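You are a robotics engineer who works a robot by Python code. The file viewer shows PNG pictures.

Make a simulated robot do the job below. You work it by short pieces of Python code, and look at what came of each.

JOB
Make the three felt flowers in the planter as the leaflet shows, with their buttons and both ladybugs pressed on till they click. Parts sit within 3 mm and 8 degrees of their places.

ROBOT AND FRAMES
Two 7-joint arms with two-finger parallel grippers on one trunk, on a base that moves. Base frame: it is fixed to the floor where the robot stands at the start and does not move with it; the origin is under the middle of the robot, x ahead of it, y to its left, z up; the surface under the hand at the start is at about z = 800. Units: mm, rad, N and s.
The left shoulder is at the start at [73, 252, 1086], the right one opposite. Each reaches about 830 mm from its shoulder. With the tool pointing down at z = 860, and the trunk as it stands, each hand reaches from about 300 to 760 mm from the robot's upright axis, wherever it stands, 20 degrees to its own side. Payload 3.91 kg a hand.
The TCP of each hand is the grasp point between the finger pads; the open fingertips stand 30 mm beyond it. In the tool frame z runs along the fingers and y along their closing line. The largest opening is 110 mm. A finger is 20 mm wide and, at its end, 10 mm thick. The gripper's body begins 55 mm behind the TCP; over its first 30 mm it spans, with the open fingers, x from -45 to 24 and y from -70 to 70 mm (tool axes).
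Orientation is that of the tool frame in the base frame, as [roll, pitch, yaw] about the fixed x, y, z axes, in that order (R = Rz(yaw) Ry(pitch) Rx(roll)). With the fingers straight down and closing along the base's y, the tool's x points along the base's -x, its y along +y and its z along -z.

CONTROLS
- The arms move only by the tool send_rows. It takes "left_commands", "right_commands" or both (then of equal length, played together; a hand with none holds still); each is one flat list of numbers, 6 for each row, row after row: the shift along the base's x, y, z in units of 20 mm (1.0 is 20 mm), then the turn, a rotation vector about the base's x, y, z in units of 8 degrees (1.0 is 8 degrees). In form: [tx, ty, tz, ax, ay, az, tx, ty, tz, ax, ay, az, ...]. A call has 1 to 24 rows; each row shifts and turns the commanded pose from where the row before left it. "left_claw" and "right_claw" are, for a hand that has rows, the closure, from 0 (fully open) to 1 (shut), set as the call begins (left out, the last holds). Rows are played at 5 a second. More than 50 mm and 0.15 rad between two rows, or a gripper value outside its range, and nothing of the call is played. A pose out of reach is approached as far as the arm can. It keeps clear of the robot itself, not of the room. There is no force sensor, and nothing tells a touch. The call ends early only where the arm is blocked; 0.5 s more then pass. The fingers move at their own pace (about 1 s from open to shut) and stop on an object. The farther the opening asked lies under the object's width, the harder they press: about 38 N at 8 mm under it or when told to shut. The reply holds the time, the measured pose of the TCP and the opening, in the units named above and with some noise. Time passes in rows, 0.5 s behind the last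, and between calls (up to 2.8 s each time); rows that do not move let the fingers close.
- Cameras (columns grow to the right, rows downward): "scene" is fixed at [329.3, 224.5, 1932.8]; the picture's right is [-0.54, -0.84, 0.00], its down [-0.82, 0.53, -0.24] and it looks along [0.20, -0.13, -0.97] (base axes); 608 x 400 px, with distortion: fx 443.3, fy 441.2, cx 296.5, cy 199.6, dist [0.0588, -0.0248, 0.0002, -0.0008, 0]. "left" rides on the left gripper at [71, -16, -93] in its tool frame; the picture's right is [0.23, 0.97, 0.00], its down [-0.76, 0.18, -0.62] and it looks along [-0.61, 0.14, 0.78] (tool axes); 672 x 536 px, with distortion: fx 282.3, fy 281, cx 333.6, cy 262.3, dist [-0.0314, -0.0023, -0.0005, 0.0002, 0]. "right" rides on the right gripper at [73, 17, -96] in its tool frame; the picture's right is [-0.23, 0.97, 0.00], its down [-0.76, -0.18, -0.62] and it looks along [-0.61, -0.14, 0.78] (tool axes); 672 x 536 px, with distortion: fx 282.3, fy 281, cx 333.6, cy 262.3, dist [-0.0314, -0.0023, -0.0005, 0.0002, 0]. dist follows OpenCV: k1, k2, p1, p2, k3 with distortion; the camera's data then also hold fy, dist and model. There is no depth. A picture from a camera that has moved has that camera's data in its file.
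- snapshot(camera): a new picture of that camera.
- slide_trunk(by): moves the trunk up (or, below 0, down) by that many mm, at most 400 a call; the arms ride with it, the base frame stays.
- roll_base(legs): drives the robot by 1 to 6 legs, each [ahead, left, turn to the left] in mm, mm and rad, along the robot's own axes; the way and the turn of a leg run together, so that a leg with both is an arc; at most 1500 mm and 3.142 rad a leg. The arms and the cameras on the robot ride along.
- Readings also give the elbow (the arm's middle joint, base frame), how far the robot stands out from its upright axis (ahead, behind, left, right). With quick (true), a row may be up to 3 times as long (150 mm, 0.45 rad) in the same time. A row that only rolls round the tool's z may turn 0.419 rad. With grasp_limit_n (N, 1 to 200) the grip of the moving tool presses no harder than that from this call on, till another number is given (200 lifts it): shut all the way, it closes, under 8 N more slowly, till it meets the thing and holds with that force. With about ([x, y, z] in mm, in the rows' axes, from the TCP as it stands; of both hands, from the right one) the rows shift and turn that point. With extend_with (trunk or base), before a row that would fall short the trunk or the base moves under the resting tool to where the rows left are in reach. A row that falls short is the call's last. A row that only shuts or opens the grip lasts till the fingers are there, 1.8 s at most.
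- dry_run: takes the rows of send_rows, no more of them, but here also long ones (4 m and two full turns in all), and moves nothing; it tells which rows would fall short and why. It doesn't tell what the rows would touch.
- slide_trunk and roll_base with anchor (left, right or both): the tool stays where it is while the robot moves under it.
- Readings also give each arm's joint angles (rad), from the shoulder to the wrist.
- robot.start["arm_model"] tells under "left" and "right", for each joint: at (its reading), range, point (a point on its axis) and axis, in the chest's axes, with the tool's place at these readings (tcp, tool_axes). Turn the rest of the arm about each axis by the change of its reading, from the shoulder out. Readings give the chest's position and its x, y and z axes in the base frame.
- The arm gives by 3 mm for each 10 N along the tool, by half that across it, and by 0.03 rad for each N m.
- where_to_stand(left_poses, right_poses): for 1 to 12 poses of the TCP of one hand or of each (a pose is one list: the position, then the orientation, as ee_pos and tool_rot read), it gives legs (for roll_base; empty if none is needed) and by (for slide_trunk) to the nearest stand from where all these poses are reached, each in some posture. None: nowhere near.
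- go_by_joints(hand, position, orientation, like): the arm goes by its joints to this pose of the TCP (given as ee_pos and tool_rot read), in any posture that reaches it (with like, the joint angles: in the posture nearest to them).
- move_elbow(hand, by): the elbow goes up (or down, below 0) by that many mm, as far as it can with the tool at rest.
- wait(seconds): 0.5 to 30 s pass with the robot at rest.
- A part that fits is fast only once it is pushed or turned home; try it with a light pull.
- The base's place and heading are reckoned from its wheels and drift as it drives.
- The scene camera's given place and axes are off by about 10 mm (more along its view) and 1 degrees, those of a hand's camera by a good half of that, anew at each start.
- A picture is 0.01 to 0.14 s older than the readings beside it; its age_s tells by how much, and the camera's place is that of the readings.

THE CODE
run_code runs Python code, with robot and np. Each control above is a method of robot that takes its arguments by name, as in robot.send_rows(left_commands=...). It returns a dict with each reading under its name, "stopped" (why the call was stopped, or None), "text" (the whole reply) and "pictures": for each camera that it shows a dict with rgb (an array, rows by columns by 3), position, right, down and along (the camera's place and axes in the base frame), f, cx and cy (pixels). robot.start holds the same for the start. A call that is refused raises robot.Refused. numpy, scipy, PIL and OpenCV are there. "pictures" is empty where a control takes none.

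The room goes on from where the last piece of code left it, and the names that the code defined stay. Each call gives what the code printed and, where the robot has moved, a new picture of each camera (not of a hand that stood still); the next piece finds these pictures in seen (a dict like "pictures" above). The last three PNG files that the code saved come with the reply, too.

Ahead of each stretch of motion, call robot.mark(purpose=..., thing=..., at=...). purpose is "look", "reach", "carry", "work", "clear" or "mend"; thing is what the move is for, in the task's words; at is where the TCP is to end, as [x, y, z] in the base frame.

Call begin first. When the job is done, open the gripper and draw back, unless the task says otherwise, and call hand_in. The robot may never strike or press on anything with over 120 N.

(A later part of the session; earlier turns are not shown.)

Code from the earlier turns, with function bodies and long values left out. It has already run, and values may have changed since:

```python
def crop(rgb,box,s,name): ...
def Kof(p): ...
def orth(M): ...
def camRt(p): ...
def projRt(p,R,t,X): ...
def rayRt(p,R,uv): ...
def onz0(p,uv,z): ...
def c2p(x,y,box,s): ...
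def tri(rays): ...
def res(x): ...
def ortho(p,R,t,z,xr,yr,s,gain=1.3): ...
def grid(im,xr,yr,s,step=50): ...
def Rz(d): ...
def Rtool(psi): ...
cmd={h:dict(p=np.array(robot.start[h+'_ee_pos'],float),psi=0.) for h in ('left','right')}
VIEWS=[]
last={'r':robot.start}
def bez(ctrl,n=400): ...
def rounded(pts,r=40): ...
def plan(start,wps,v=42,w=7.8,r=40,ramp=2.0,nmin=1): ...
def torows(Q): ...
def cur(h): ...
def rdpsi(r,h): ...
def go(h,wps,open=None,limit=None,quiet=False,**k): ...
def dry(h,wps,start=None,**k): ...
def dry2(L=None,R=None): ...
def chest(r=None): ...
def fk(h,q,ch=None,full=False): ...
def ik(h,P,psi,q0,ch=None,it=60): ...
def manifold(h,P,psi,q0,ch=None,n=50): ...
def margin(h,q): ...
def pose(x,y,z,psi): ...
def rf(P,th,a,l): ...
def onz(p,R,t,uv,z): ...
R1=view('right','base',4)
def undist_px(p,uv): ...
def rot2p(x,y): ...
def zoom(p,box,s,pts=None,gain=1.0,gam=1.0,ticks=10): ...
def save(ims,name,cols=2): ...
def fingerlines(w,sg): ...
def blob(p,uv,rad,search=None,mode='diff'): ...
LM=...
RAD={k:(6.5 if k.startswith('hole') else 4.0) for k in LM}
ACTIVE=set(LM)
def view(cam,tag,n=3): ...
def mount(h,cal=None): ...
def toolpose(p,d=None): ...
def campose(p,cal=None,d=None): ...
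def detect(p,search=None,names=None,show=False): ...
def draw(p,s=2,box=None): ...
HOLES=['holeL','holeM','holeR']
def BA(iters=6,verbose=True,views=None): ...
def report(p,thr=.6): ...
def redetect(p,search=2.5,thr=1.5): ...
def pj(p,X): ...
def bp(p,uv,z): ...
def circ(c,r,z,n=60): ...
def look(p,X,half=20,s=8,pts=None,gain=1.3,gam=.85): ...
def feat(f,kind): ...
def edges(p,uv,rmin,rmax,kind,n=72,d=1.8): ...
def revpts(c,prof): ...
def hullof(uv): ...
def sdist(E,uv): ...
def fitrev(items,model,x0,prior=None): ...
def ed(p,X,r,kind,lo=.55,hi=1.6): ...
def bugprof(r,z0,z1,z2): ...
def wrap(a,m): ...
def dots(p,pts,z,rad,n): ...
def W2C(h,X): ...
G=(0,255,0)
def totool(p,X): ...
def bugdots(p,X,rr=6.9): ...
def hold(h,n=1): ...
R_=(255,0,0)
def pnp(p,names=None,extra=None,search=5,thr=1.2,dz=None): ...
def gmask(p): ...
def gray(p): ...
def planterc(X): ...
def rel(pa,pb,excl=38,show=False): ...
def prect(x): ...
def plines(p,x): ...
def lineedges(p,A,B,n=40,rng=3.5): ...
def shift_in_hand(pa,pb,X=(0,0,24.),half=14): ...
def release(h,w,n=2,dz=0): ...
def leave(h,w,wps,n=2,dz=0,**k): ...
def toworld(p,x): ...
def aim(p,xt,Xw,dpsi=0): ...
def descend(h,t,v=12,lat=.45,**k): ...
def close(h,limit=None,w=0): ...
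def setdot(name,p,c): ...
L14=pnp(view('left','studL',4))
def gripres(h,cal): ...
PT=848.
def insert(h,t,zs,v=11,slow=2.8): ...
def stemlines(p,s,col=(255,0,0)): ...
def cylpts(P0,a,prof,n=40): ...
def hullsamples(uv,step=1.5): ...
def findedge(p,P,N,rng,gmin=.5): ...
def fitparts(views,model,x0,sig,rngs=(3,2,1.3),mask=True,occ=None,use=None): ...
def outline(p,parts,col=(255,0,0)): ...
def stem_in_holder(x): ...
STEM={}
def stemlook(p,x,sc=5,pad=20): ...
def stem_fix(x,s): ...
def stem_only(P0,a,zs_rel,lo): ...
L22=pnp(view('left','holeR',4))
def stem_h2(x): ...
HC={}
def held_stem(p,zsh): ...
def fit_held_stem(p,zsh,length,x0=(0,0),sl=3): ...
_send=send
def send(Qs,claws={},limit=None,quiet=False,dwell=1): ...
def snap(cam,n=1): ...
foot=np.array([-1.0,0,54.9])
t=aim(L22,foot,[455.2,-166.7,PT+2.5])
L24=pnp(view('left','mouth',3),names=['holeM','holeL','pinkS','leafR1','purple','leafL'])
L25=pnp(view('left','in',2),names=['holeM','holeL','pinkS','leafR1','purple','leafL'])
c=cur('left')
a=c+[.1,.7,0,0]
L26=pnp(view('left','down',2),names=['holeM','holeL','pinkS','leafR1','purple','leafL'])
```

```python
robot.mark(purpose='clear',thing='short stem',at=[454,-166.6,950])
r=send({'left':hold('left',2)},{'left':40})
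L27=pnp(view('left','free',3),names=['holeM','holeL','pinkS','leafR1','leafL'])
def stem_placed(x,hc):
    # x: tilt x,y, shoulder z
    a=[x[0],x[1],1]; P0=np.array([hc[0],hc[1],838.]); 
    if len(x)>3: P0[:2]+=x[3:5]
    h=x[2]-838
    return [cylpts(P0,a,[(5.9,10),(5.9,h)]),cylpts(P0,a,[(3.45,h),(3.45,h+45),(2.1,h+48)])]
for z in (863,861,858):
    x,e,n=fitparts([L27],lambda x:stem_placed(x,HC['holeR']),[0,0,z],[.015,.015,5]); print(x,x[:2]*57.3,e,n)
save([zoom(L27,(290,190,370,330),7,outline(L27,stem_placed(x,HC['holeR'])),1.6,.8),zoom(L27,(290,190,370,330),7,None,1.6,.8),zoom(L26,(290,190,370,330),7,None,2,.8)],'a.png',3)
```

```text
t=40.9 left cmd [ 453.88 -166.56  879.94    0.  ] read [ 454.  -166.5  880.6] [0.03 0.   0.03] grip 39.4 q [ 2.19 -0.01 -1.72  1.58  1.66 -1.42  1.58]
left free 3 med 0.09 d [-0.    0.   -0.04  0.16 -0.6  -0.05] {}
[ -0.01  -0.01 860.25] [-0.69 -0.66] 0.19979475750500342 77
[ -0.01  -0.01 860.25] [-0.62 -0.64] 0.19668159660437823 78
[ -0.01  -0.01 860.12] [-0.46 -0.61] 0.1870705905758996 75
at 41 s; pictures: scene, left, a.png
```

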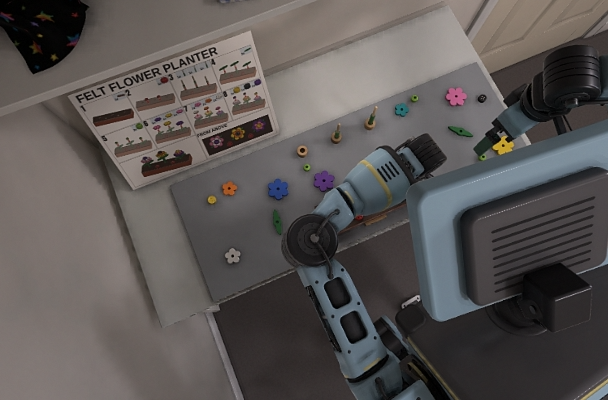

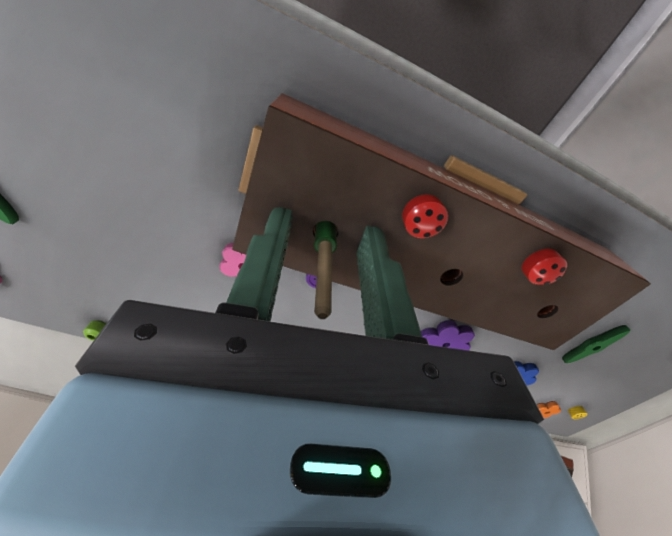

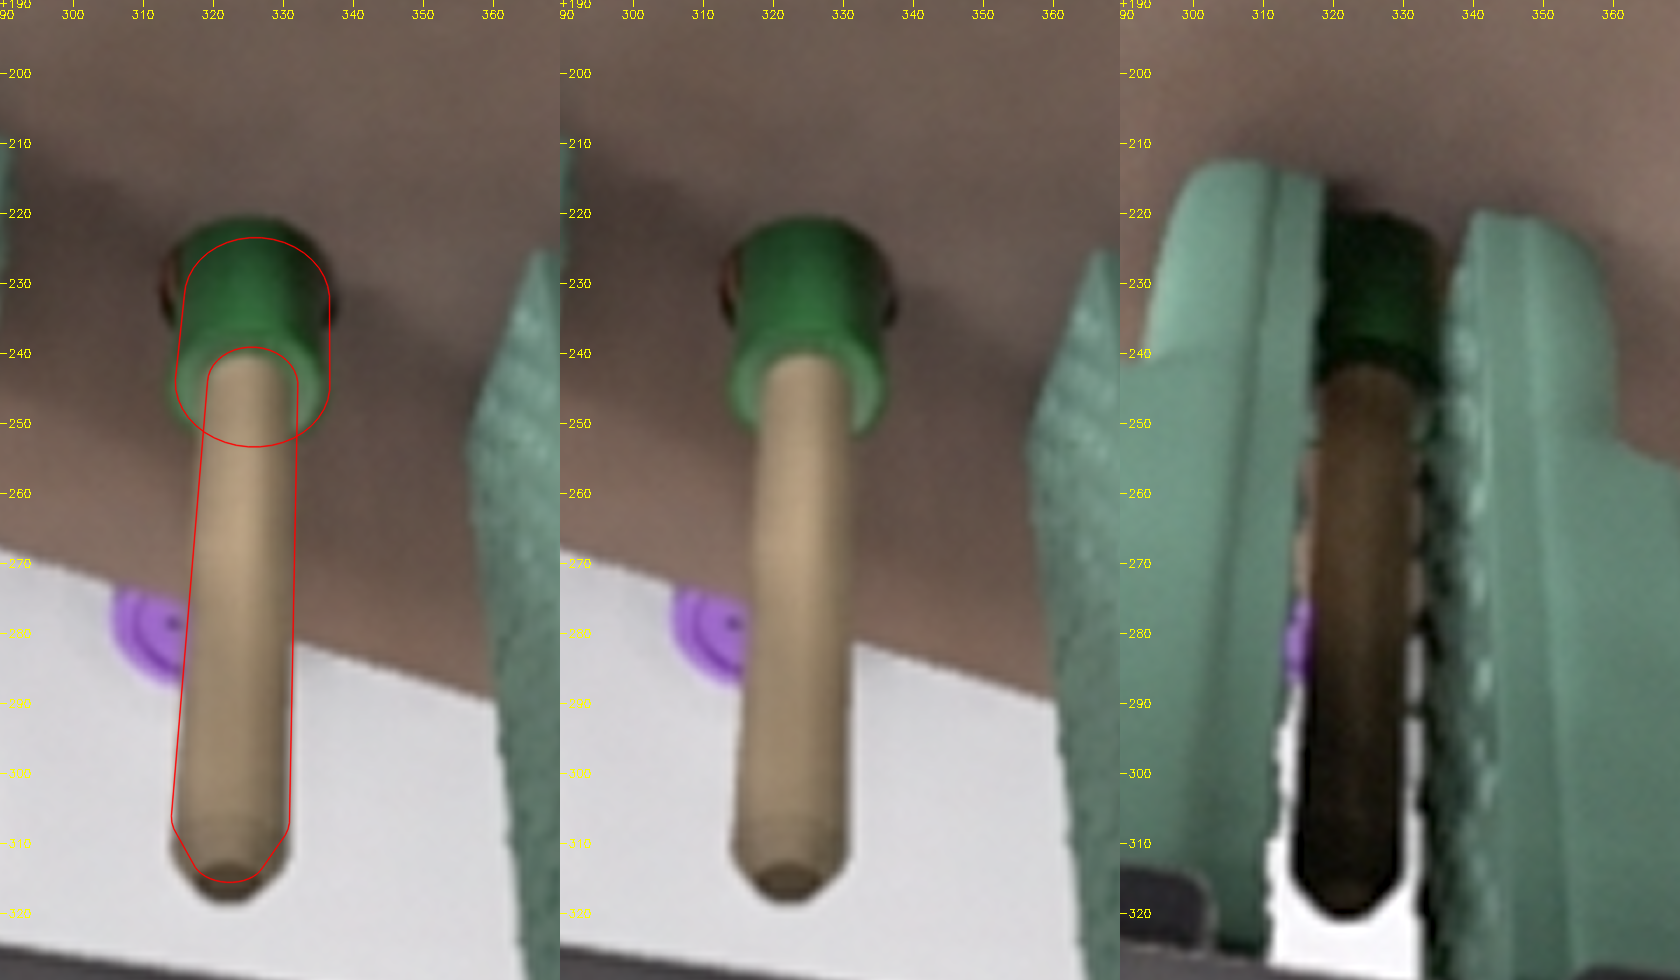

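```python
c=cur('left')
Q=plan(c,[[c[0],c[1],975,0],[552,205,950,-20]],r=[32])
print(Q[:7])
r=send({'left':Q},dwell=0); print(r['left_elbow'])
S3=view('scene','s3',4)
Q0=np.array(r['right_joint angles']); ch=chest()
for ps in (0,-10):
    qq,e=ik('right',np.array([659.4,-112.2,950.]),ps,[2.35,.4,-1.9,1.0,-1.25,1.45,-2.2],ch); print(qq,e,fk('right',qq,ch,True)[2][3])
    for s in np.linspace(0,1,9):
        P_,R_3,pts,_=fk('right',Q0+(qq-Q0)*s,ch,True); print('  ',P_.round(),pts[3].round(),R_3[:,2])
    break
```

```text
[[ 453.88 -166.56  879.94    0.  ]
 [ 453.88 -166.56  889.68    0.  ]
 [ 453.88 -166.56  918.88    0.  ]
 [ 454.45 -164.39  957.56   -0.12]
 [ 462.72 -133.06  972.75   -1.8 ]
 [ 472.64  -95.5   970.22   -3.82]
 [ 482.56  -57.94  967.69   -5.85]]
t=44.1 left cmd [552. 205. 950. -20.] read [550.6 205.8 950.3] [ -0.26   0.11 -20.2 ] grip 39.4 q [ 2.25  0.9  -1.61  1.73  1.68 -1.63  0.48]
[324.1, 414.7, 1123.5]
[ 2.32  0.02 -1.85  0.85 -1.23  1.51 -2.35] 5.023167788671972e-07 [ 422.85 -310.32 1148.48]
   [ 398. -296. 1153.] [ 191. -525. 1343.] [-0. -0. -1.]
   [ 429. -430. 1182.] [ 126. -603. 1281.] [ 0.17  0.25 -0.95]
   [ 443. -537. 1141.] [ 102. -651. 1187.] [ 0.29  0.47 -0.83]
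   [ 477. -572. 1051.] [ 127. -665. 1088.] [ 0.3   0.66 -0.69]
   [ 535. -517.  962.] [ 197. -643. 1015.] [ 0.19  0.79 -0.59]
   [ 591. -400.  910.] [ 288. -587.  988.] [-0.01  0.82 -0.58]
   [ 623. -269.  895.] [ 371. -506. 1012.] [-0.2   0.69 -0.69]
   [ 638. -169.  905.] [ 420. -411. 1073.] [-0.22  0.4  -0.89]
   [ 659. -112.  950.] [ 423. -310. 1148.] [ 0.  0. -1.]
at 44 s; pictures: scene, left
```

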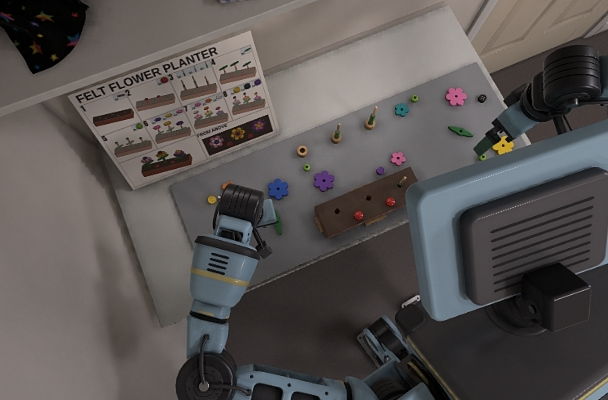

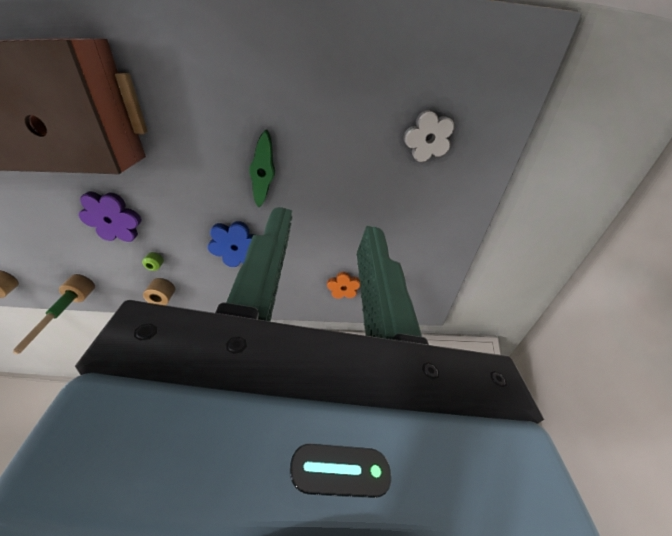

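```python
def segdist(P,A,B):
    s=np.clip((P-A)@(B-A)/((B-A)@(B-A)),0,1); return np.linalg.norm(P-A-s*(B-A))
A=fk('right',Q0,ch)[0]
for goal in ([560,-250,1080],[520,-300,1080],[560,-330,1060],[500,-400,1080],[600,-200,1060]):
    mf=manifold('right',goal,0,[2.5,.8,-1.8,1.5,-1.25,1.6,-2.2],ch,n=16)
    for qq,el in mf[::5]:
        if margin('right',qq).min()<.15: continue
        Ps=[fk('right',Q0+(qq-Q0)*s,ch,True) for s in np.linspace(0,1,15)]
        print(goal,qq,'dev',round(max(segdist(p[0],A,np.array(goal,float)) for p in Ps)),'zmin',round(min(p[0][2] for p in Ps)),'elbow ymin',round(min(p[2][3][1] for p in Ps)),'zmin',round(min(p[2][3][2] for p in Ps)))
save([zoom(R1,(0,0,672,400),2,gain=1.6,ticks=50)],'a.png')
```

```text
[560, -250, 1080] [ 2.72  0.52 -1.93  1.52 -1.05  1.58 -2.24] dev 230 zmin 1046 elbow ymin -666 zmin 1067
[560, -250, 1080] [ 2.58  0.55 -1.72  1.52 -1.17  1.69 -2.18] dev 239 zmin 1043 elbow ymin -665 zmin 1061
[560, -250, 1080] [ 2.48  0.56 -1.56  1.52 -1.26  1.79 -2.15] dev 245 zmin 1041 elbow ymin -665 zmin 1055
[520, -300, 1080] [ 2.78  0.71 -1.94  1.72 -1.07  1.6  -2.22] dev 217 zmin 1054 elbow ymin -666 zmin 1080
[520, -300, 1080] [ 2.63  0.74 -1.73  1.72 -1.16  1.71 -2.16] dev 225 zmin 1053 elbow ymin -666 zmin 1076
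[520, -300, 1080] [ 2.51  0.75 -1.56  1.72 -1.23  1.8  -2.13] dev 229 zmin 1051 elbow ymin -666 zmin 1072
[560, -330, 1060] [ 2.71  0.71 -1.97  1.58 -1.12  1.59 -2.36] dev 227 zmin 1027 elbow ymin -666 zmin 1076
[560, -330, 1060] [ 2.57  0.74 -1.76  1.58 -1.23  1.7  -2.31] dev 235 zmin 1028 elbow ymin -666 zmin 1072
[560, -330, 1060] [ 2.46  0.75 -1.59  1.58 -1.31  1.78 -2.28] dev 240 zmin 1028 elbow ymin -666 zmin 1069
[500, -400, 1080] [ 2.67  0.99 -1.76  1.78 -1.21  1.79 -2.34] dev 185 zmin 1051 elbow ymin -666 zmin 1092
[600, -200, 1060] [ 2.74  0.29 -2.13  1.3  -0.89  1.45 -2.35] dev 237 zmin 1021 elbow ymin -665 zmin 1047
[600, -200, 1060] [ 2.63  0.34 -1.93  1.3  -1.05  1.55 -2.28] dev 248 zmin 1019 elbow ymin -665 zmin 1047
[600, -200, 1060] [ 2.52  0.36 -1.74  1.3  -1.2   1.66 -2.23] dev 258 zmin 1016 elbow ymin -666 zmin 1041
[600, -200, 1060] [ 2.42  0.37 -1.58  1.3  -1.31  1.75 -2.2 ] dev 265 zmin 1013 elbow ymin -666 zmin 1035
at 44 s; pictures: a.png
```

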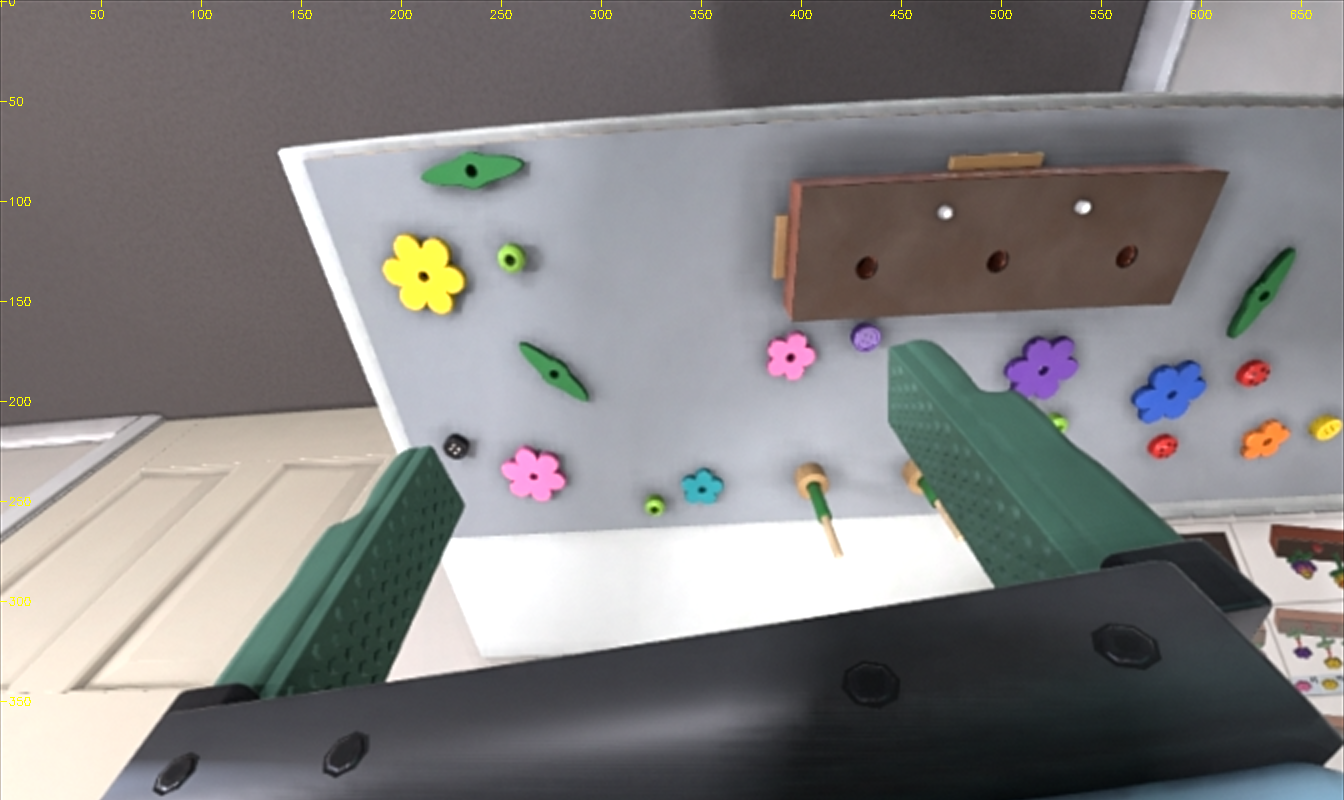

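```python
robot.mark(purpose='reach',thing='medium stem',at=[659.4,-112.2,874])
ok=False
for goal,like in (([560,-250,1080],[2.6,.55,-1.75,1.52,-1.15,1.67,-2.19]),([520,-300,1080],[2.66,.74,-1.77,1.72,-1.14,1.69,-2.17]),([510,-380,1080],[2.67,.93,-1.78,1.76,-1.2,1.76,-2.32])):
    try:
        r=robot.go_by_joints(hand='right',position=[float(g) for g in goal],orientation=pose(0,0,0,0)[3:],like=like); ok=True; break
    except robot.Refused as e: print('refused',goal,e)
if ok:
    last['r']=r; print(r['text']); cmd['right']=dict(p=np.array(goal,float),psi=0.)
```

```text
t: 50.1
left_ee_pos: [552.3, 205.9, 950.7]
left_tool_rot: [-3.139, -0.002, 2.789]
left_grip_width: 39.4
left_joint angles: [2.274, 0.895, -1.642, 1.73, 1.688, -1.613, 0.482]
left_elbow: [325.5, 409.5, 1123.2]
right_ee_pos: [559.0, -250.6, 1079.9]
right_tool_rot: [-3.141, -0.006, -3.141]
right_grip_width: 110.0
right_joint angles: [2.553, 0.555, -1.681, 1.51, -1.194, 1.724, -2.18]
right_elbow: [363.7, -481.9, 1212.3]
trunk travel left (down, up): [-350.0, 164.0]
robot x, y, heading: [24.8, -80.2, -0.0]
stands out: [591.0, 306.0, 563.0, 473.0]
chest position: [78.5, -81.0, 1097.0]
chest axes: [[0.8601, -0.001, -0.5101], [0.0012, 1.0, 0.0001], [0.5101, -0.0007, 0.8601]]
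at 50 s; pictures: scene, right
```

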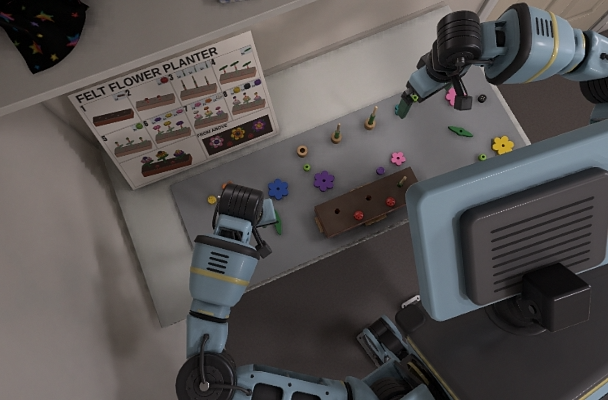

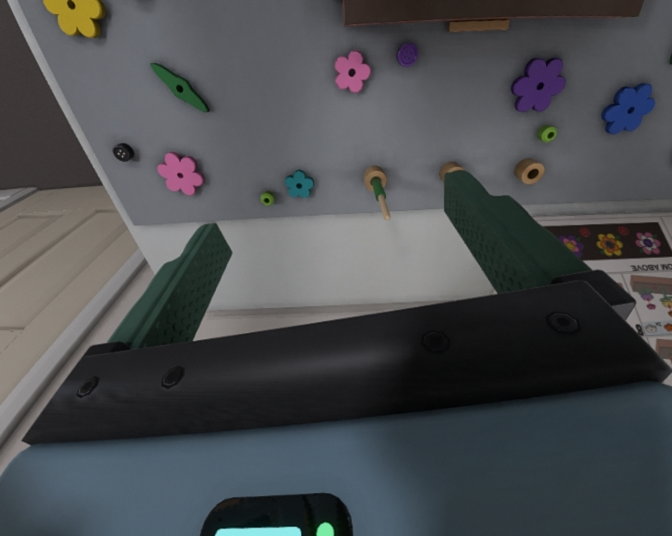

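```python
R2=view('right','a2',3); L28=view('left','park',3)
BUGC={'R':np.array([431.25,-118.2,859.2]),'L':np.array([446.1,-31.1,859.2])}
NRM={}
for b,c_ in BUGC.items():
    for i in range(6):
        a=np.radians(20.5+60*i); k=f'dot{b}{i}'; LM[k]=c_+6.7*np.array([np.cos(a),np.sin(a),0]); RAD[k]=1.6; NRM[k]=np.array([.45*np.cos(a),.45*np.sin(a),.89])
DOTS=list(NRM); ACTIVE|=set(DOTS); ACTIVE.discard('holeR')
OCC=[]
def detect(p,search=None,names=None,show=False):
    R,t=campose(p); out={}; H,W=p['rgb'].shape[:2]
    if p['cam']!='scene' and 'gm' not in p: p['gm']=gmask(p)
    for k in (names or ACTIVE):
        X=LM[k]; c=(X-t)@R
        if c[2]<20 or np.hypot(c[0],c[1])/c[2]>1.6: continue
        v=(t-X)/np.linalg.norm(t-X); nz=v@NRM[k] if k in NRM else v[2]
        if k in NRM and (nz<.62 or p['cam']=='scene'): continue
        uv=projRt(p,R,t,X)[0]; rad=RAD[k]*p['f']/c[2]*np.sqrt(nz*np.linalg.norm(c)/c[2])
        ring=projRt(p,R,t,circ(X,RAD[k]*1.35,X[2],12))
        if ring.min()<2 or ring[:,0].max()>W-3 or ring[:,1].max()>H-3: continue
        if p['cam']!='scene' and not p['gm'][ring[:,1].astype(int),ring[:,0].astype(int)].all(): continue
        b=blob(p,uv,rad,search=min(search or 3,3.5*rad/1.6 if k in NRM else 99))
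        if b is None or not(.7<b[1]/rad<1.3 and b[2]>9): continue
        if k.startswith('hole') and p['cam']!='scene':
            c0=bp(p,b[0],PT)[0]; x,e,n=fitparts([p],lambda x:[circ(x,7.22,PT)],c0[:2],[3,3],rngs=(2,1.2),mask=False)
            if e<.3: out[k]=pj(p,[x[0],x[1],PT])[0]
        else: out[k]=b[0]
    return out
for k in HOLES: LM[k]=np.array([*HC[k][:2],847.8])
for p in VIEWS:
    hs=[k for k in HOLES if k in p['obs']]
    if hs and p['cam']!='scene':
        for k in hs: p['obs'].pop(k)
        p['obs'].update(detect(p,3,hs))
    elif hs:
        for k in hs: p['obs'].pop(k)
L14['obs'].update(detect(L14,3,DOTS[:6]))
for p in (L22,L24,L25,L26,L27): p['obs'].update(detect(p,3,DOTS)); p['wc']=.4
pnp(R2); pnp(L28); R2['wc']=.2; L28['wc']=.3
BA(3,2)
for p in VIEWS:
    if p['obs']: report(p)
```

```text
right a2 8 med 0.2 d [-0.06  0.31  0.   -0.29 -0.35 -0.21] {}
left park 6 med 0.12 d [-0.13  0.15 -0.17  0.15 -0.05 -0.12] {}
cost 105.6 nobs 182
left [ -0.08  -0.08  -0.17  13.18   0.14 -10.96] +- [0.03 0.08 0.04 0.2  0.12 0.18]
right [-0.43 -0.05 -0.11 -6.5   0.28  3.23] +- [0.04 0.08 0.05 0.2  0.13 0.16]
scene [-0.13 -0.63 -0.22  0.84 -1.27  8.09] +- [0.19 0.23 0.07 4.55 3.8  2.37]
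g [  9.71  22.91 -63.79  25.28  46.07] odo [-0.82  0.51 -0.  ] off [-0.04  0.01 -0.07  0.96  0.42  0.66] [ 0.01 -0.   -0.01  0.48  0.   -0.06]
holeR [ 455.09 -166.57  848.01] [0.3  0.28 0.4 ]
holeM [470.06 -79.86 847.87] [0.28 0.25 0.37]
holeL [484.88   6.94 847.87] [0.26 0.26 0.33]
pinkS [ 520.87 -218.19  815.96] [0.34 0.29 0.39]
teal [ 630.19 -310.41  816.03] [0.48 0.41 0.44]
leafL [549.76 146.08 816.03] [0.29 0.28 0.37]
blue [623.9   96.6  816.66] [0.31 0.27 0.37]
orange [695.59 203.67 816.11] [0.42 0.38 0.42]
white [537.31 288.13 816.07] [0.36 0.44 0.42]
leafR1 [ 491.37 -404.64  816.1 ] [0.43 0.51 0.45]
leafR2 [ 344.37 -409.06  816.2 ] [0.46 0.56 0.47]
beadR1 [ 637.18 -357.3   823.93] [0.53 0.48 0.49]
beadL [631.95   0.93 823.79] [0.31 0.26 0.39]
purple [576.89 -17.37 816.63] [0.29 0.25 0.37]
pink [ 580.32 -457.19  816.23] [0.55 0.62 0.47]
yellow [ 397.69 -471.07  816.22] [0.5  0.64 0.47]
beadR2 [ 400.98 -403.35  823.86] [0.46 0.56 0.55]
dotR0 [ 437.49 -115.75  859.15] [18.64 12.38 44.71]
dotR1 [ 432.21 -111.41  859.1 ] [17.43 11.34 45.47]
dotR2 [ 426.   -113.75  859.4 ] [0.27 0.27 0.44]
dotR3 [ 424.94 -120.29  859.33] [0.27 0.26 0.44]
dotR4 [ 430.   -124.55  859.39] [0.28 0.26 0.43]
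dotR5 [ 436.24 -122.3   859.44] [0.61 0.56 1.21]
dotL3 [439.57 -33.56 859.98] [0.51 0.99 0.97]
dotL4 [444.81 -37.47 859.71] [0.55 0.97 0.97]
dotL5 [451.17 -35.01 859.49] [1.02 1.83 1.91]
left start 9 med 0.1 d [-0.07 -0.07 -0.05  0.78  0.19  0.67] {}
right start 11 med 0.07 d [ 0.02 -0.03  0.01  0.59 -0.48  0.  ] {}
scene start 12 med 0.09 d [0. 0. 0. 0. 0. 0.] {}
left base 12 med 0.12 d [-0.03 -0.1  -0.07  0.72  0.82  0.52] {}
right base 15 med 0.1 d [ 0.04 -0.01 -0.05  0.68  0.52 -0.15] {}
scene base 11 med 0.1 d [0. 0. 0. 0. 0. 0.] {}
left a1 6 med 0.08 d [-0.07  0.04 -0.15  1.13  0.41  1.58] {}
left bug2 3 med 0.08 d [-0.04  0.04 -0.11  2.74 -0.3  -0.24] {}
left bug2g 1 med 0.01 d [-0.03 -0.05 -0.04  1.87  0.78  0.39] {}
left bug2held 1 med 0.02 d [-0.15 -0.22 -0.1   0.82 -0.17  2.03] {}
left studR 5 med 0.07 d [ 0.15  0.03 -0.02  1.79  0.02  0.8 ] {}
left bug1 4 med 0.08 d [-0.22 -0.04  0.09  0.11  1.64  1.2 ] {}
left bug1held 4 med 0.04 d [-0.21 -0.09 -0.25 -0.42 -1.02  2.32] {}
left studL 8 med 0.05 d [ 0.01 -0.05 -0.35  0.78  0.01 -0.04] {}
left short 5 med 0.08 d [-0.12  0.27 -0.18  1.62  1.12  1.76] {}
left shortg 3 med 0.04 d [ 0.    0.14 -0.09  0.94  0.84  1.04] {}
left holeR 15 med 0.06 d [-0.07  0.01  0.01 -1.62 -0.09 -0.51] {}
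left mouth 12 med 0.05 d [-0.01  0.03 -0.02  0.65  0.82  0.12] {}
left in 12 med 0.05 d [-0.    0.   -0.01  0.2  -0.41  1.21] {}
left down 10 med 0.06 d [-0.03  0.01  0.02  0.54  0.19  0.54] {}
left free 9 med 0.05 d [-0.03  0.01 -0.02  0.36  0.16  0.17] {}
right a2 8 med 0.08 d [-0.04  0.31 -0.01 -0.5  -0.31 -0.13] {}
left park 6 med 0.09 d [-0.14  0.14 -0.17  0.09  0.15  0.03] {}
at 50 s; pictures: none, as the robot has not moved
```

```python
for b,idx in (('R',(2,3,4)),('L',(3,4,5))):
    off=np.array([[6.7*np.cos(np.radians(20.5+60*i)),6.7*np.sin(np.radians(20.5+60*i)),0] for i in range(6)])
    if b=='R': cR=np.mean([LM[f'dot{b}{i}']-off[i] for i in idx],0); c_=cR
    else:
        # slide along the viewing rays to the same height as the right ladybug
        Xs=[bp(L24,pj(L24,LM[f'dot{b}{i}']),cR[2])[0]-off[i] for i in idx]; c_=np.mean(Xs,0); print(np.array(Xs))
    BUGC[b]=c_; print(b,c_)
    for i in range(6): LM[f'dot{b}{i}']=c_+off[i]
for k in HOLES: HC[k]=np.r_[LM[k][:2],PT,7.22]
print(dry('right',[[659,-112,980,0],[659,-112,874,0],[659,-112,975,0],[484,7,975,0],[484,7,890,0]]))
r=go('right',[[659,-112.2,985,0],[659,-112.2,947,0]],open=36,r=35)
R3=pnp(view('right','med',3)); print(toworld(R3,[0,0,30]))
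x,e,n=fitparts([R3],lambda x:stem_fix(x,STEM['med']),STEM['med'][:4],[5,5,.005,.005]); print(x,e,n)
save([zoom(R3,(0,0,672,340),2,outline(R3,stem_fix(x,STEM['med']))+[(np.array(list(R3['obs'].values())),R_)],ticks=50)],'a.png')
```

```text
R [ 431.16 -117.96  859.37]
[[446.12 -30.61 859.37]
 [446.07 -30.55 859.37]
 [446.06 -30.63 859.37]]
L [446.08 -30.6  859.37]
every row is in reach
t=52.2 right cmd [ 659.  -112.2  947.     0. ] read [ 659.  -112.7  948.1] [-0.21  0.11  0.09] grip 35.4 q [ 2.27  0.03 -1.76  0.84 -1.33  1.55 -2.34]
right med 4 med 0.13 d [-0.19  0.12 -0.   -0.35 -1.21  0.47] {}
[ 658.58 -113.51  917.47]
[ 659.03 -112.53   -0.      0.  ] 0.11006593484328064 124
at 52 s; pictures: scene, right, a.png
```

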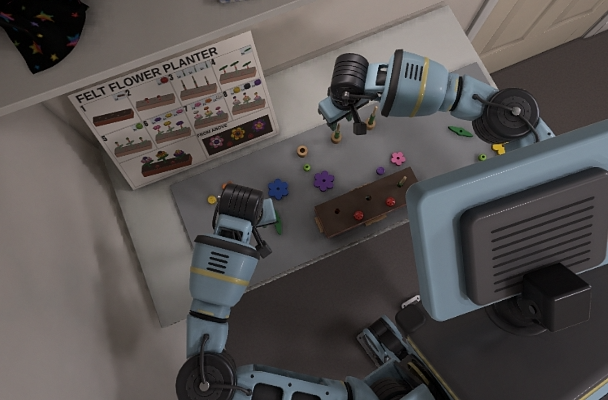

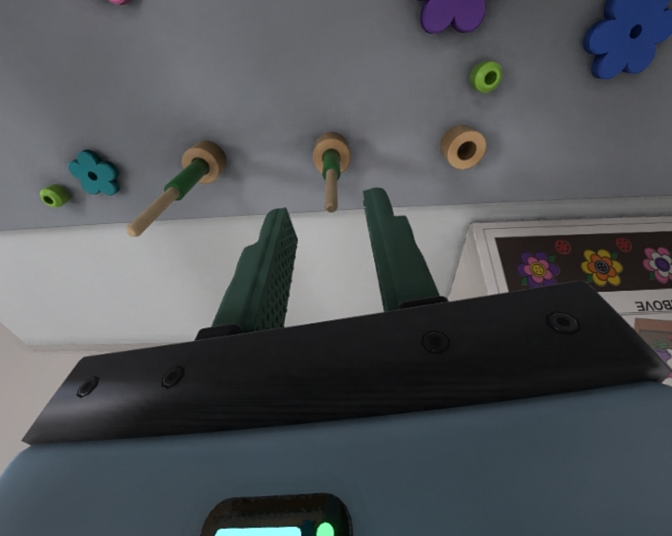

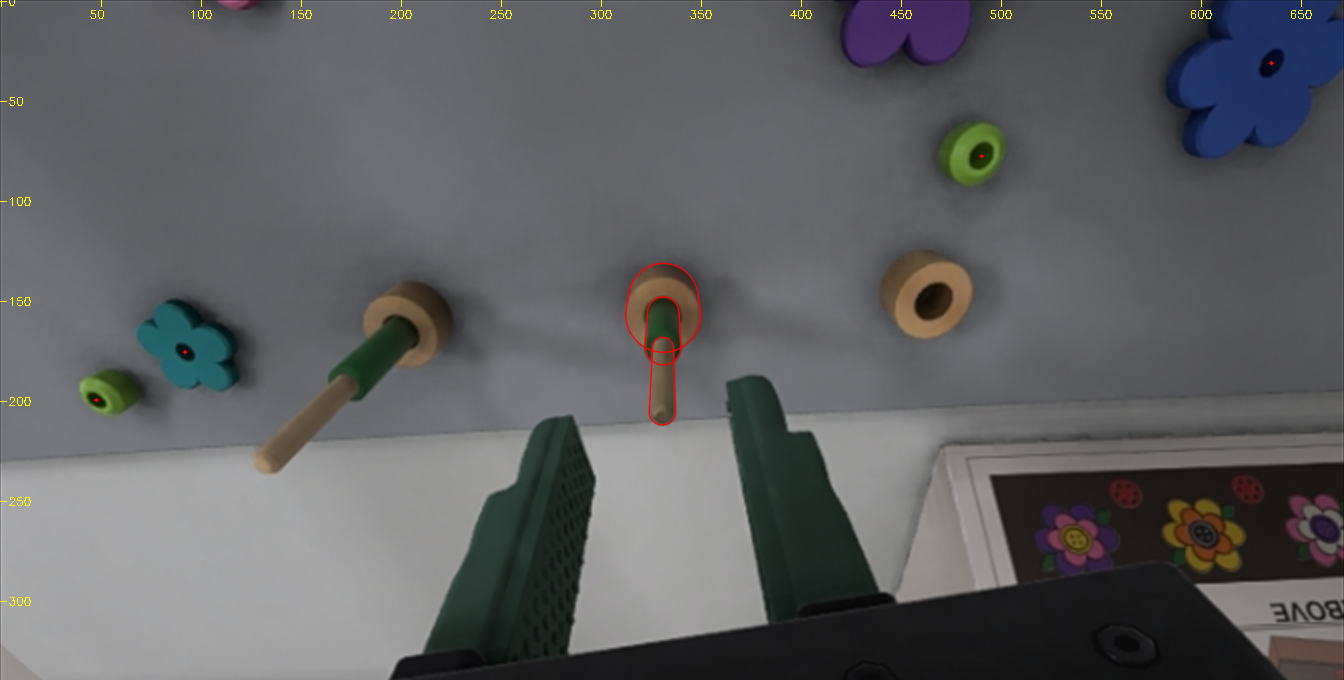

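```python
def flow(start,wps,v=44,r=40,v0=6,v1=3,a0=.9,a1=.62,w=7.9):
    path=rounded([start]+list(wps),r); d=np.diff(path,axis=0)
    c=np.r_[0,np.cumsum(np.maximum(np.linalg.norm(d[:,:3],axis=1),np.abs(d[:,3])*v/w)+1e-9)]
    s=np.linspace(0,c[-1],2000); vel=np.minimum(v,np.minimum(v0+a0*s,v1+a1*(c[-1]-s)))
    T=np.r_[0,np.cumsum(np.diff(s)/((vel[1:]+vel[:-1])/2))]; n=max(1,int(np.ceil(T[-1])))
    sk=np.interp(np.linspace(0,T[-1],n+1),T,s)
    return np.array([np.interp(sk,c,path[:,j]) for j in range(4)]).T
def fgo(h,wps,open=None,limit=None,quiet=False,pre=None,dwell=1,**k):
    st=cur(h) if pre is None else pre[-1]; Q=flow(st,wps,**k)
    if pre is not None: Q=np.vstack([pre,Q[1:]])
    return send({h:Q},{h:open},limit,quiet,dwell)
OFF={'left':np.array([.7,.3,.4]),'right':np.array([0.,-.3,0.])}
def aim2(p,xt,Xw,dpsi=0,k=.6):
    """like aim, but trusts only a share k of this view's tracking error"""
    t=aim(p,xt,Xw,dpsi); t[:3]+=(1-k)*(p['d'][3:]-OFF[p['cam']]); return t
t=aim2(R3,[0,0,30],[659.1,-112.4,843]); c=cur('right')
fgo('right',[[t[0],t[1],c[2]-25,0],t],r=10,v=24,dwell=0,quiet=True); close('right')
R4=pnp(view('right','medheld',2)); zsh=toolpose(R4)[1][2]-860; print('zsh',zsh,totool(R4,[659.1,-112.4,860]))
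robot.mark(purpose='carry',thing='medium stem',at=[484.9,6.9,889])
c=cur('right'); zh=PT+9+zsh+52
r=fgo('right',[[c[0],c[1],958,0],[484.9,7.2,958,0],[484.9,7.2,zh,0]],r=[45,22],v0=4,a0=.7)
R5=pnp(view('right','holeL',4))
x,foot,ol=fit_held_stem(R5,zsh,52,(0,0),.3); print(x,x[2:4]*57.3,foot,toworld(R5,foot),HC['holeL'])
save([draw(R5),zoom(R5,(290,150,380,330),5,ol+[(pj(R5,circ(HC['holeL'],7.25,PT)),G,1)],2,.8)],'a.png',1)
```

```text
t=54.6 right cmd [ 659.38 -111.45  872.72    0.  ] read [ 658.7 -110.7  872.4] [-0.21  0.11  0.09] grip 10.5 q [ 2.16  0.03 -1.79  0.86 -1.39  1.44 -2.33]
right medheld 2 med 0.05 d [-0.24  0.12  0.   -1.05 -0.88 -0.4 ] {}
zsh 12.319091862619985 [-0.8  -0.02 12.32]
t=57.4 right cmd [484.9    7.2  921.32   0.  ] read [486.3   7.5 923.4] [-0.09  0.11  0.09] grip 10.5 q [ 2.33 -0.04 -1.76  1.46 -1.32  1.41 -1.7 ]
right holeL 12 med 0.17 d [-0.23  0.18 -0.06  0.43  0.21  0.82] {}
[-1.24 -0.28 -0.01 -0.   51.99] [-0.46 -0.19] [-0.83 -0.11 64.3 ] [485.95   7.04 857.83] [484.88   6.94 848.     7.22]
at 57 s; pictures: scene, right, a.png
```

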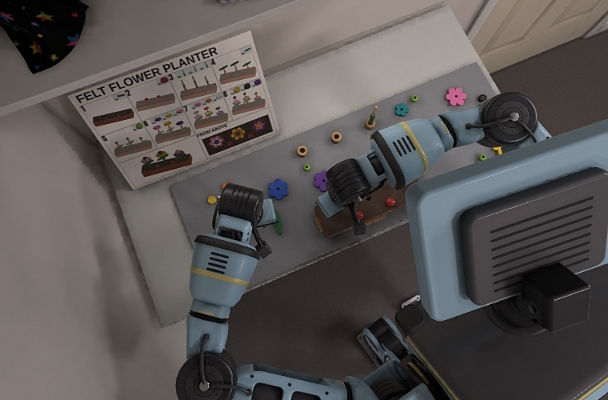

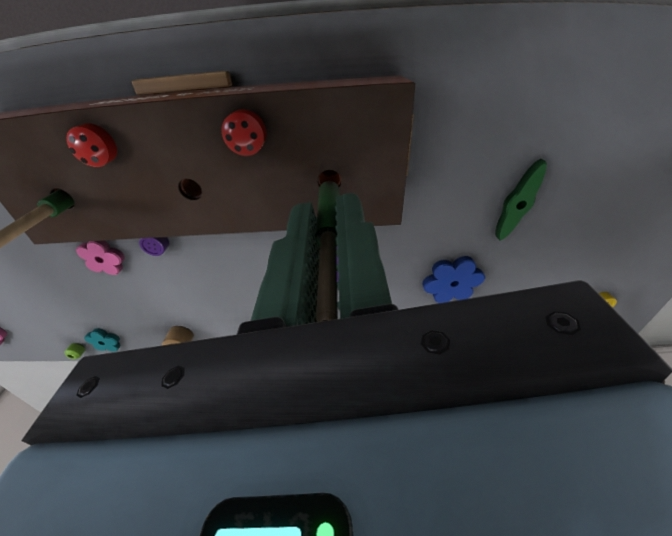

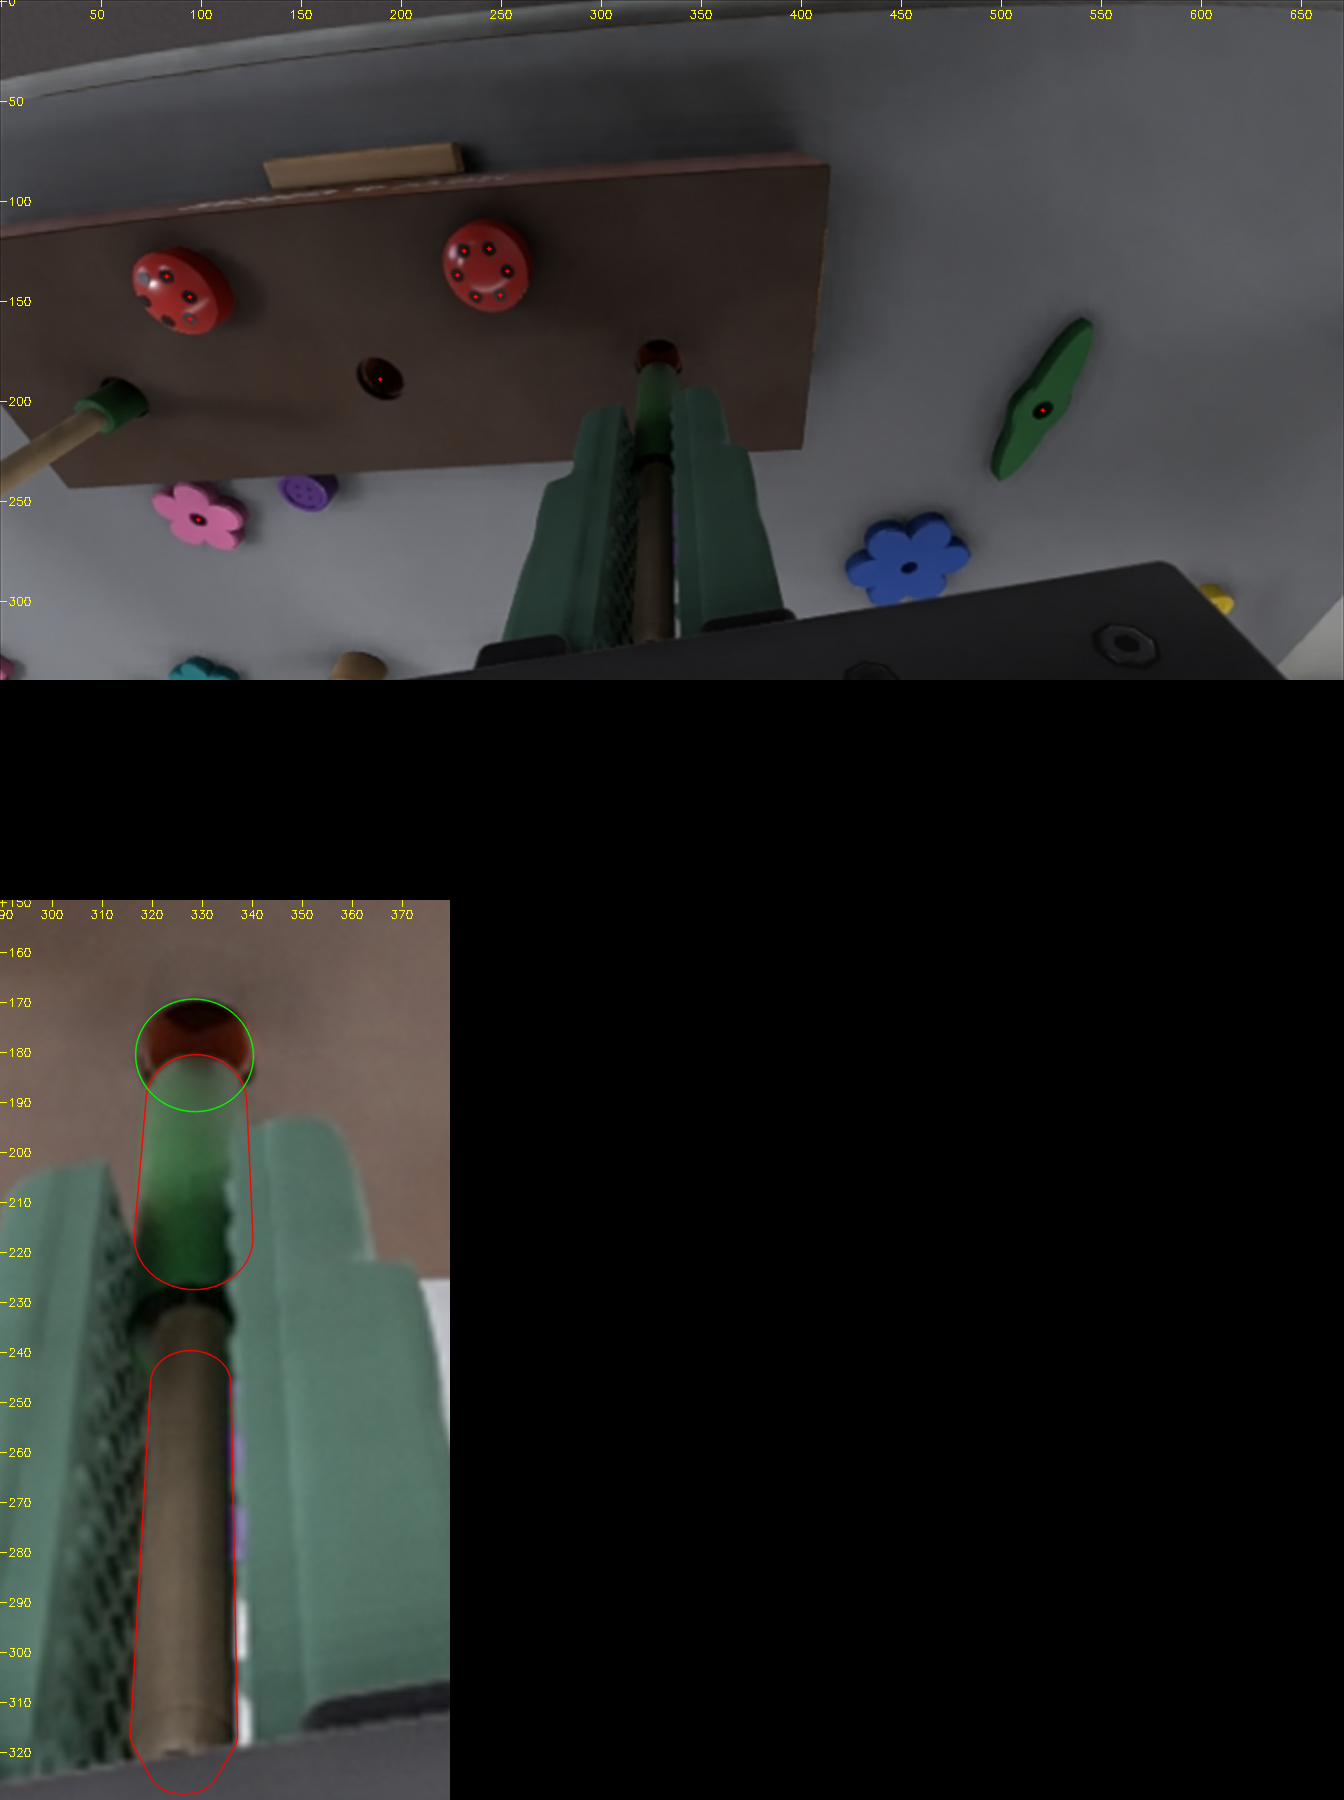

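```python
def steps(h,t,dzs,lat_rows=1):
    """rows: lateral correction first, heights given as absolute z list"""
    c=cur(h); Q=[c]
    for i,z in enumerate(dzs):
        q=t.copy(); f=min(1,(i+1)/lat_rows); q[[0,1,3]]=c[[0,1,3]]+(t-c)[[0,1,3]]*f; q[2]=z; Q.append(q)
    return np.array(Q)
def plant(h,p,foot,hole):
    t=aim(p,foot,[*HC[hole][:2],PT]); z0=t[2]; c=cur(h)
    send({h:steps(h,t,[(c[2]+z0+4)/2,z0+3.5,z0+1,z0-1.5,z0-4,z0-6.5])})
    q=pnp(view(h,'in',2)); F=toworld(q,foot); print('foot',F)
    if F[2]>PT-4.3: print('NOT IN'); return q
    t=cur(h); t[:2]+=.5*(HC[hole][:2]-F[:2]); zb=t[2]-(F[2]-824)
    send({h:steps(h,t,list(np.linspace(t[2],zb+2,4)[1:])+[zb-1,zb-4])})
    q=pnp(view(h,'seat',2)); print('foot',toworld(q,foot),'cmd below seat',zb-cur(h)[2]); return q
ACTIVE.discard('holeL')
R6=plant('right',R5,foot,'holeL'); print(shift_in_hand(R5,R6,(0,0,12),8))
```

```text
t=58.9 right cmd [483.83   7.09 904.99   0.  ] read [483.4   6.4 907.3] [ 0.03  0.   -0.03] grip 10.5 q [ 2.31 -0.04 -1.77  1.47 -1.35  1.39 -1.68]
right in 11 med 0.18 d [-0.12  0.08 -0.03 -0.25 -0.06  1.9 ] {}
foot [484.31   6.79 842.58]
t=60.2 right cmd [484.11   7.17 882.41   0.  ] read [484.    7.3 887.9] [-0.03  0.   -0.03] grip 10.5 q [ 2.28 -0.04 -1.8   1.46 -1.37  1.36 -1.68]
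right seat 10 med 0.27 d [-0.22  0.04 -0.05 -0.4   0.21  5.11] {}
foot [484.5    7.03 823.21] cmd below seat 4.0
[-0.02  0.25]
at 60 s; pictures: scene, right
```

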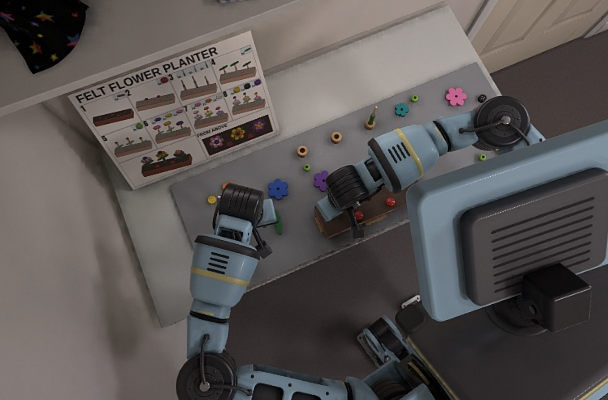

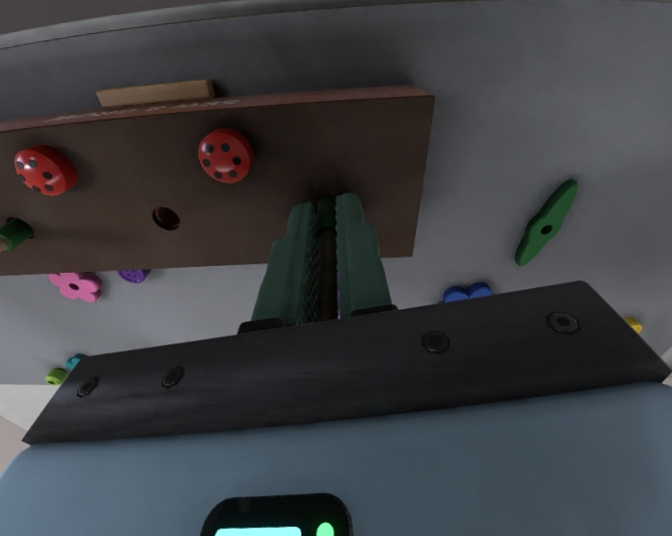

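```python
def letgo(h,w,dz=0,thing='',n=2):
    c=cur(h); robot.mark(purpose='clear',thing=thing,at=[float(c[0]),float(c[1]),float(c[2]+40)])
    Q=np.array([c]+[c+[0,0,dz,0]]*n); return send({h:Q},{h:w},quiet=True,dwell=0)
letgo('right',36,4.5,'medium stem')
c=cur('right'); robot.mark(purpose='reach',thing='tall stem',at=[642.2,-210.8,887])
Q=flow(c,[[c[0],c[1],990,0],[642.2,-210.5,985,0],[642.2,-210.5,961,0]],r=[26,20],v0=10); print(Q[:6])
r=send({'right':Q})
R7=pnp(view('right','tall',3)); print(toworld(R7,[0,0,30]))
x,e,n=fitparts([R7],lambda x:stem_fix(x,STEM['tall']),STEM['tall'][:4],[5,5,.005,.005]); print(x,e,n)
save([zoom(R7,(0,0,672,340),2,outline(R7,stem_fix(x,STEM['tall']))+[(np.array(list(R7['obs'].values())),R_)],ticks=50)],'a.png')
```

```text
[[484.11   7.17 886.91   0.  ]
 [484.11   7.17 901.7    0.  ]
 [484.11   7.17 935.     0.  ]
 [485.24   5.62 976.17   0.  ]
 [506.3  -23.38 989.3    0.  ]
 [530.61 -56.85 988.53   0.  ]]
t=63.7 right cmd [ 642.2 -210.5  961.     0. ] read [ 640.6 -211.2  959.8] [-0.21  0.   -0.03] grip 35.4 q [ 2.32  0.34 -1.76  1.19 -1.35  1.54 -2.32]
right tall 4 med 0.13 d [-0.17 -0.01  0.05 -1.81 -1.27 -0.6 ] {}
[ 640.4  -211.86  930.4 ]
[ 642.05 -211.12   -0.      0.  ] 0.18325535711022667 133
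at 64 s; pictures: scene, right, a.png
```

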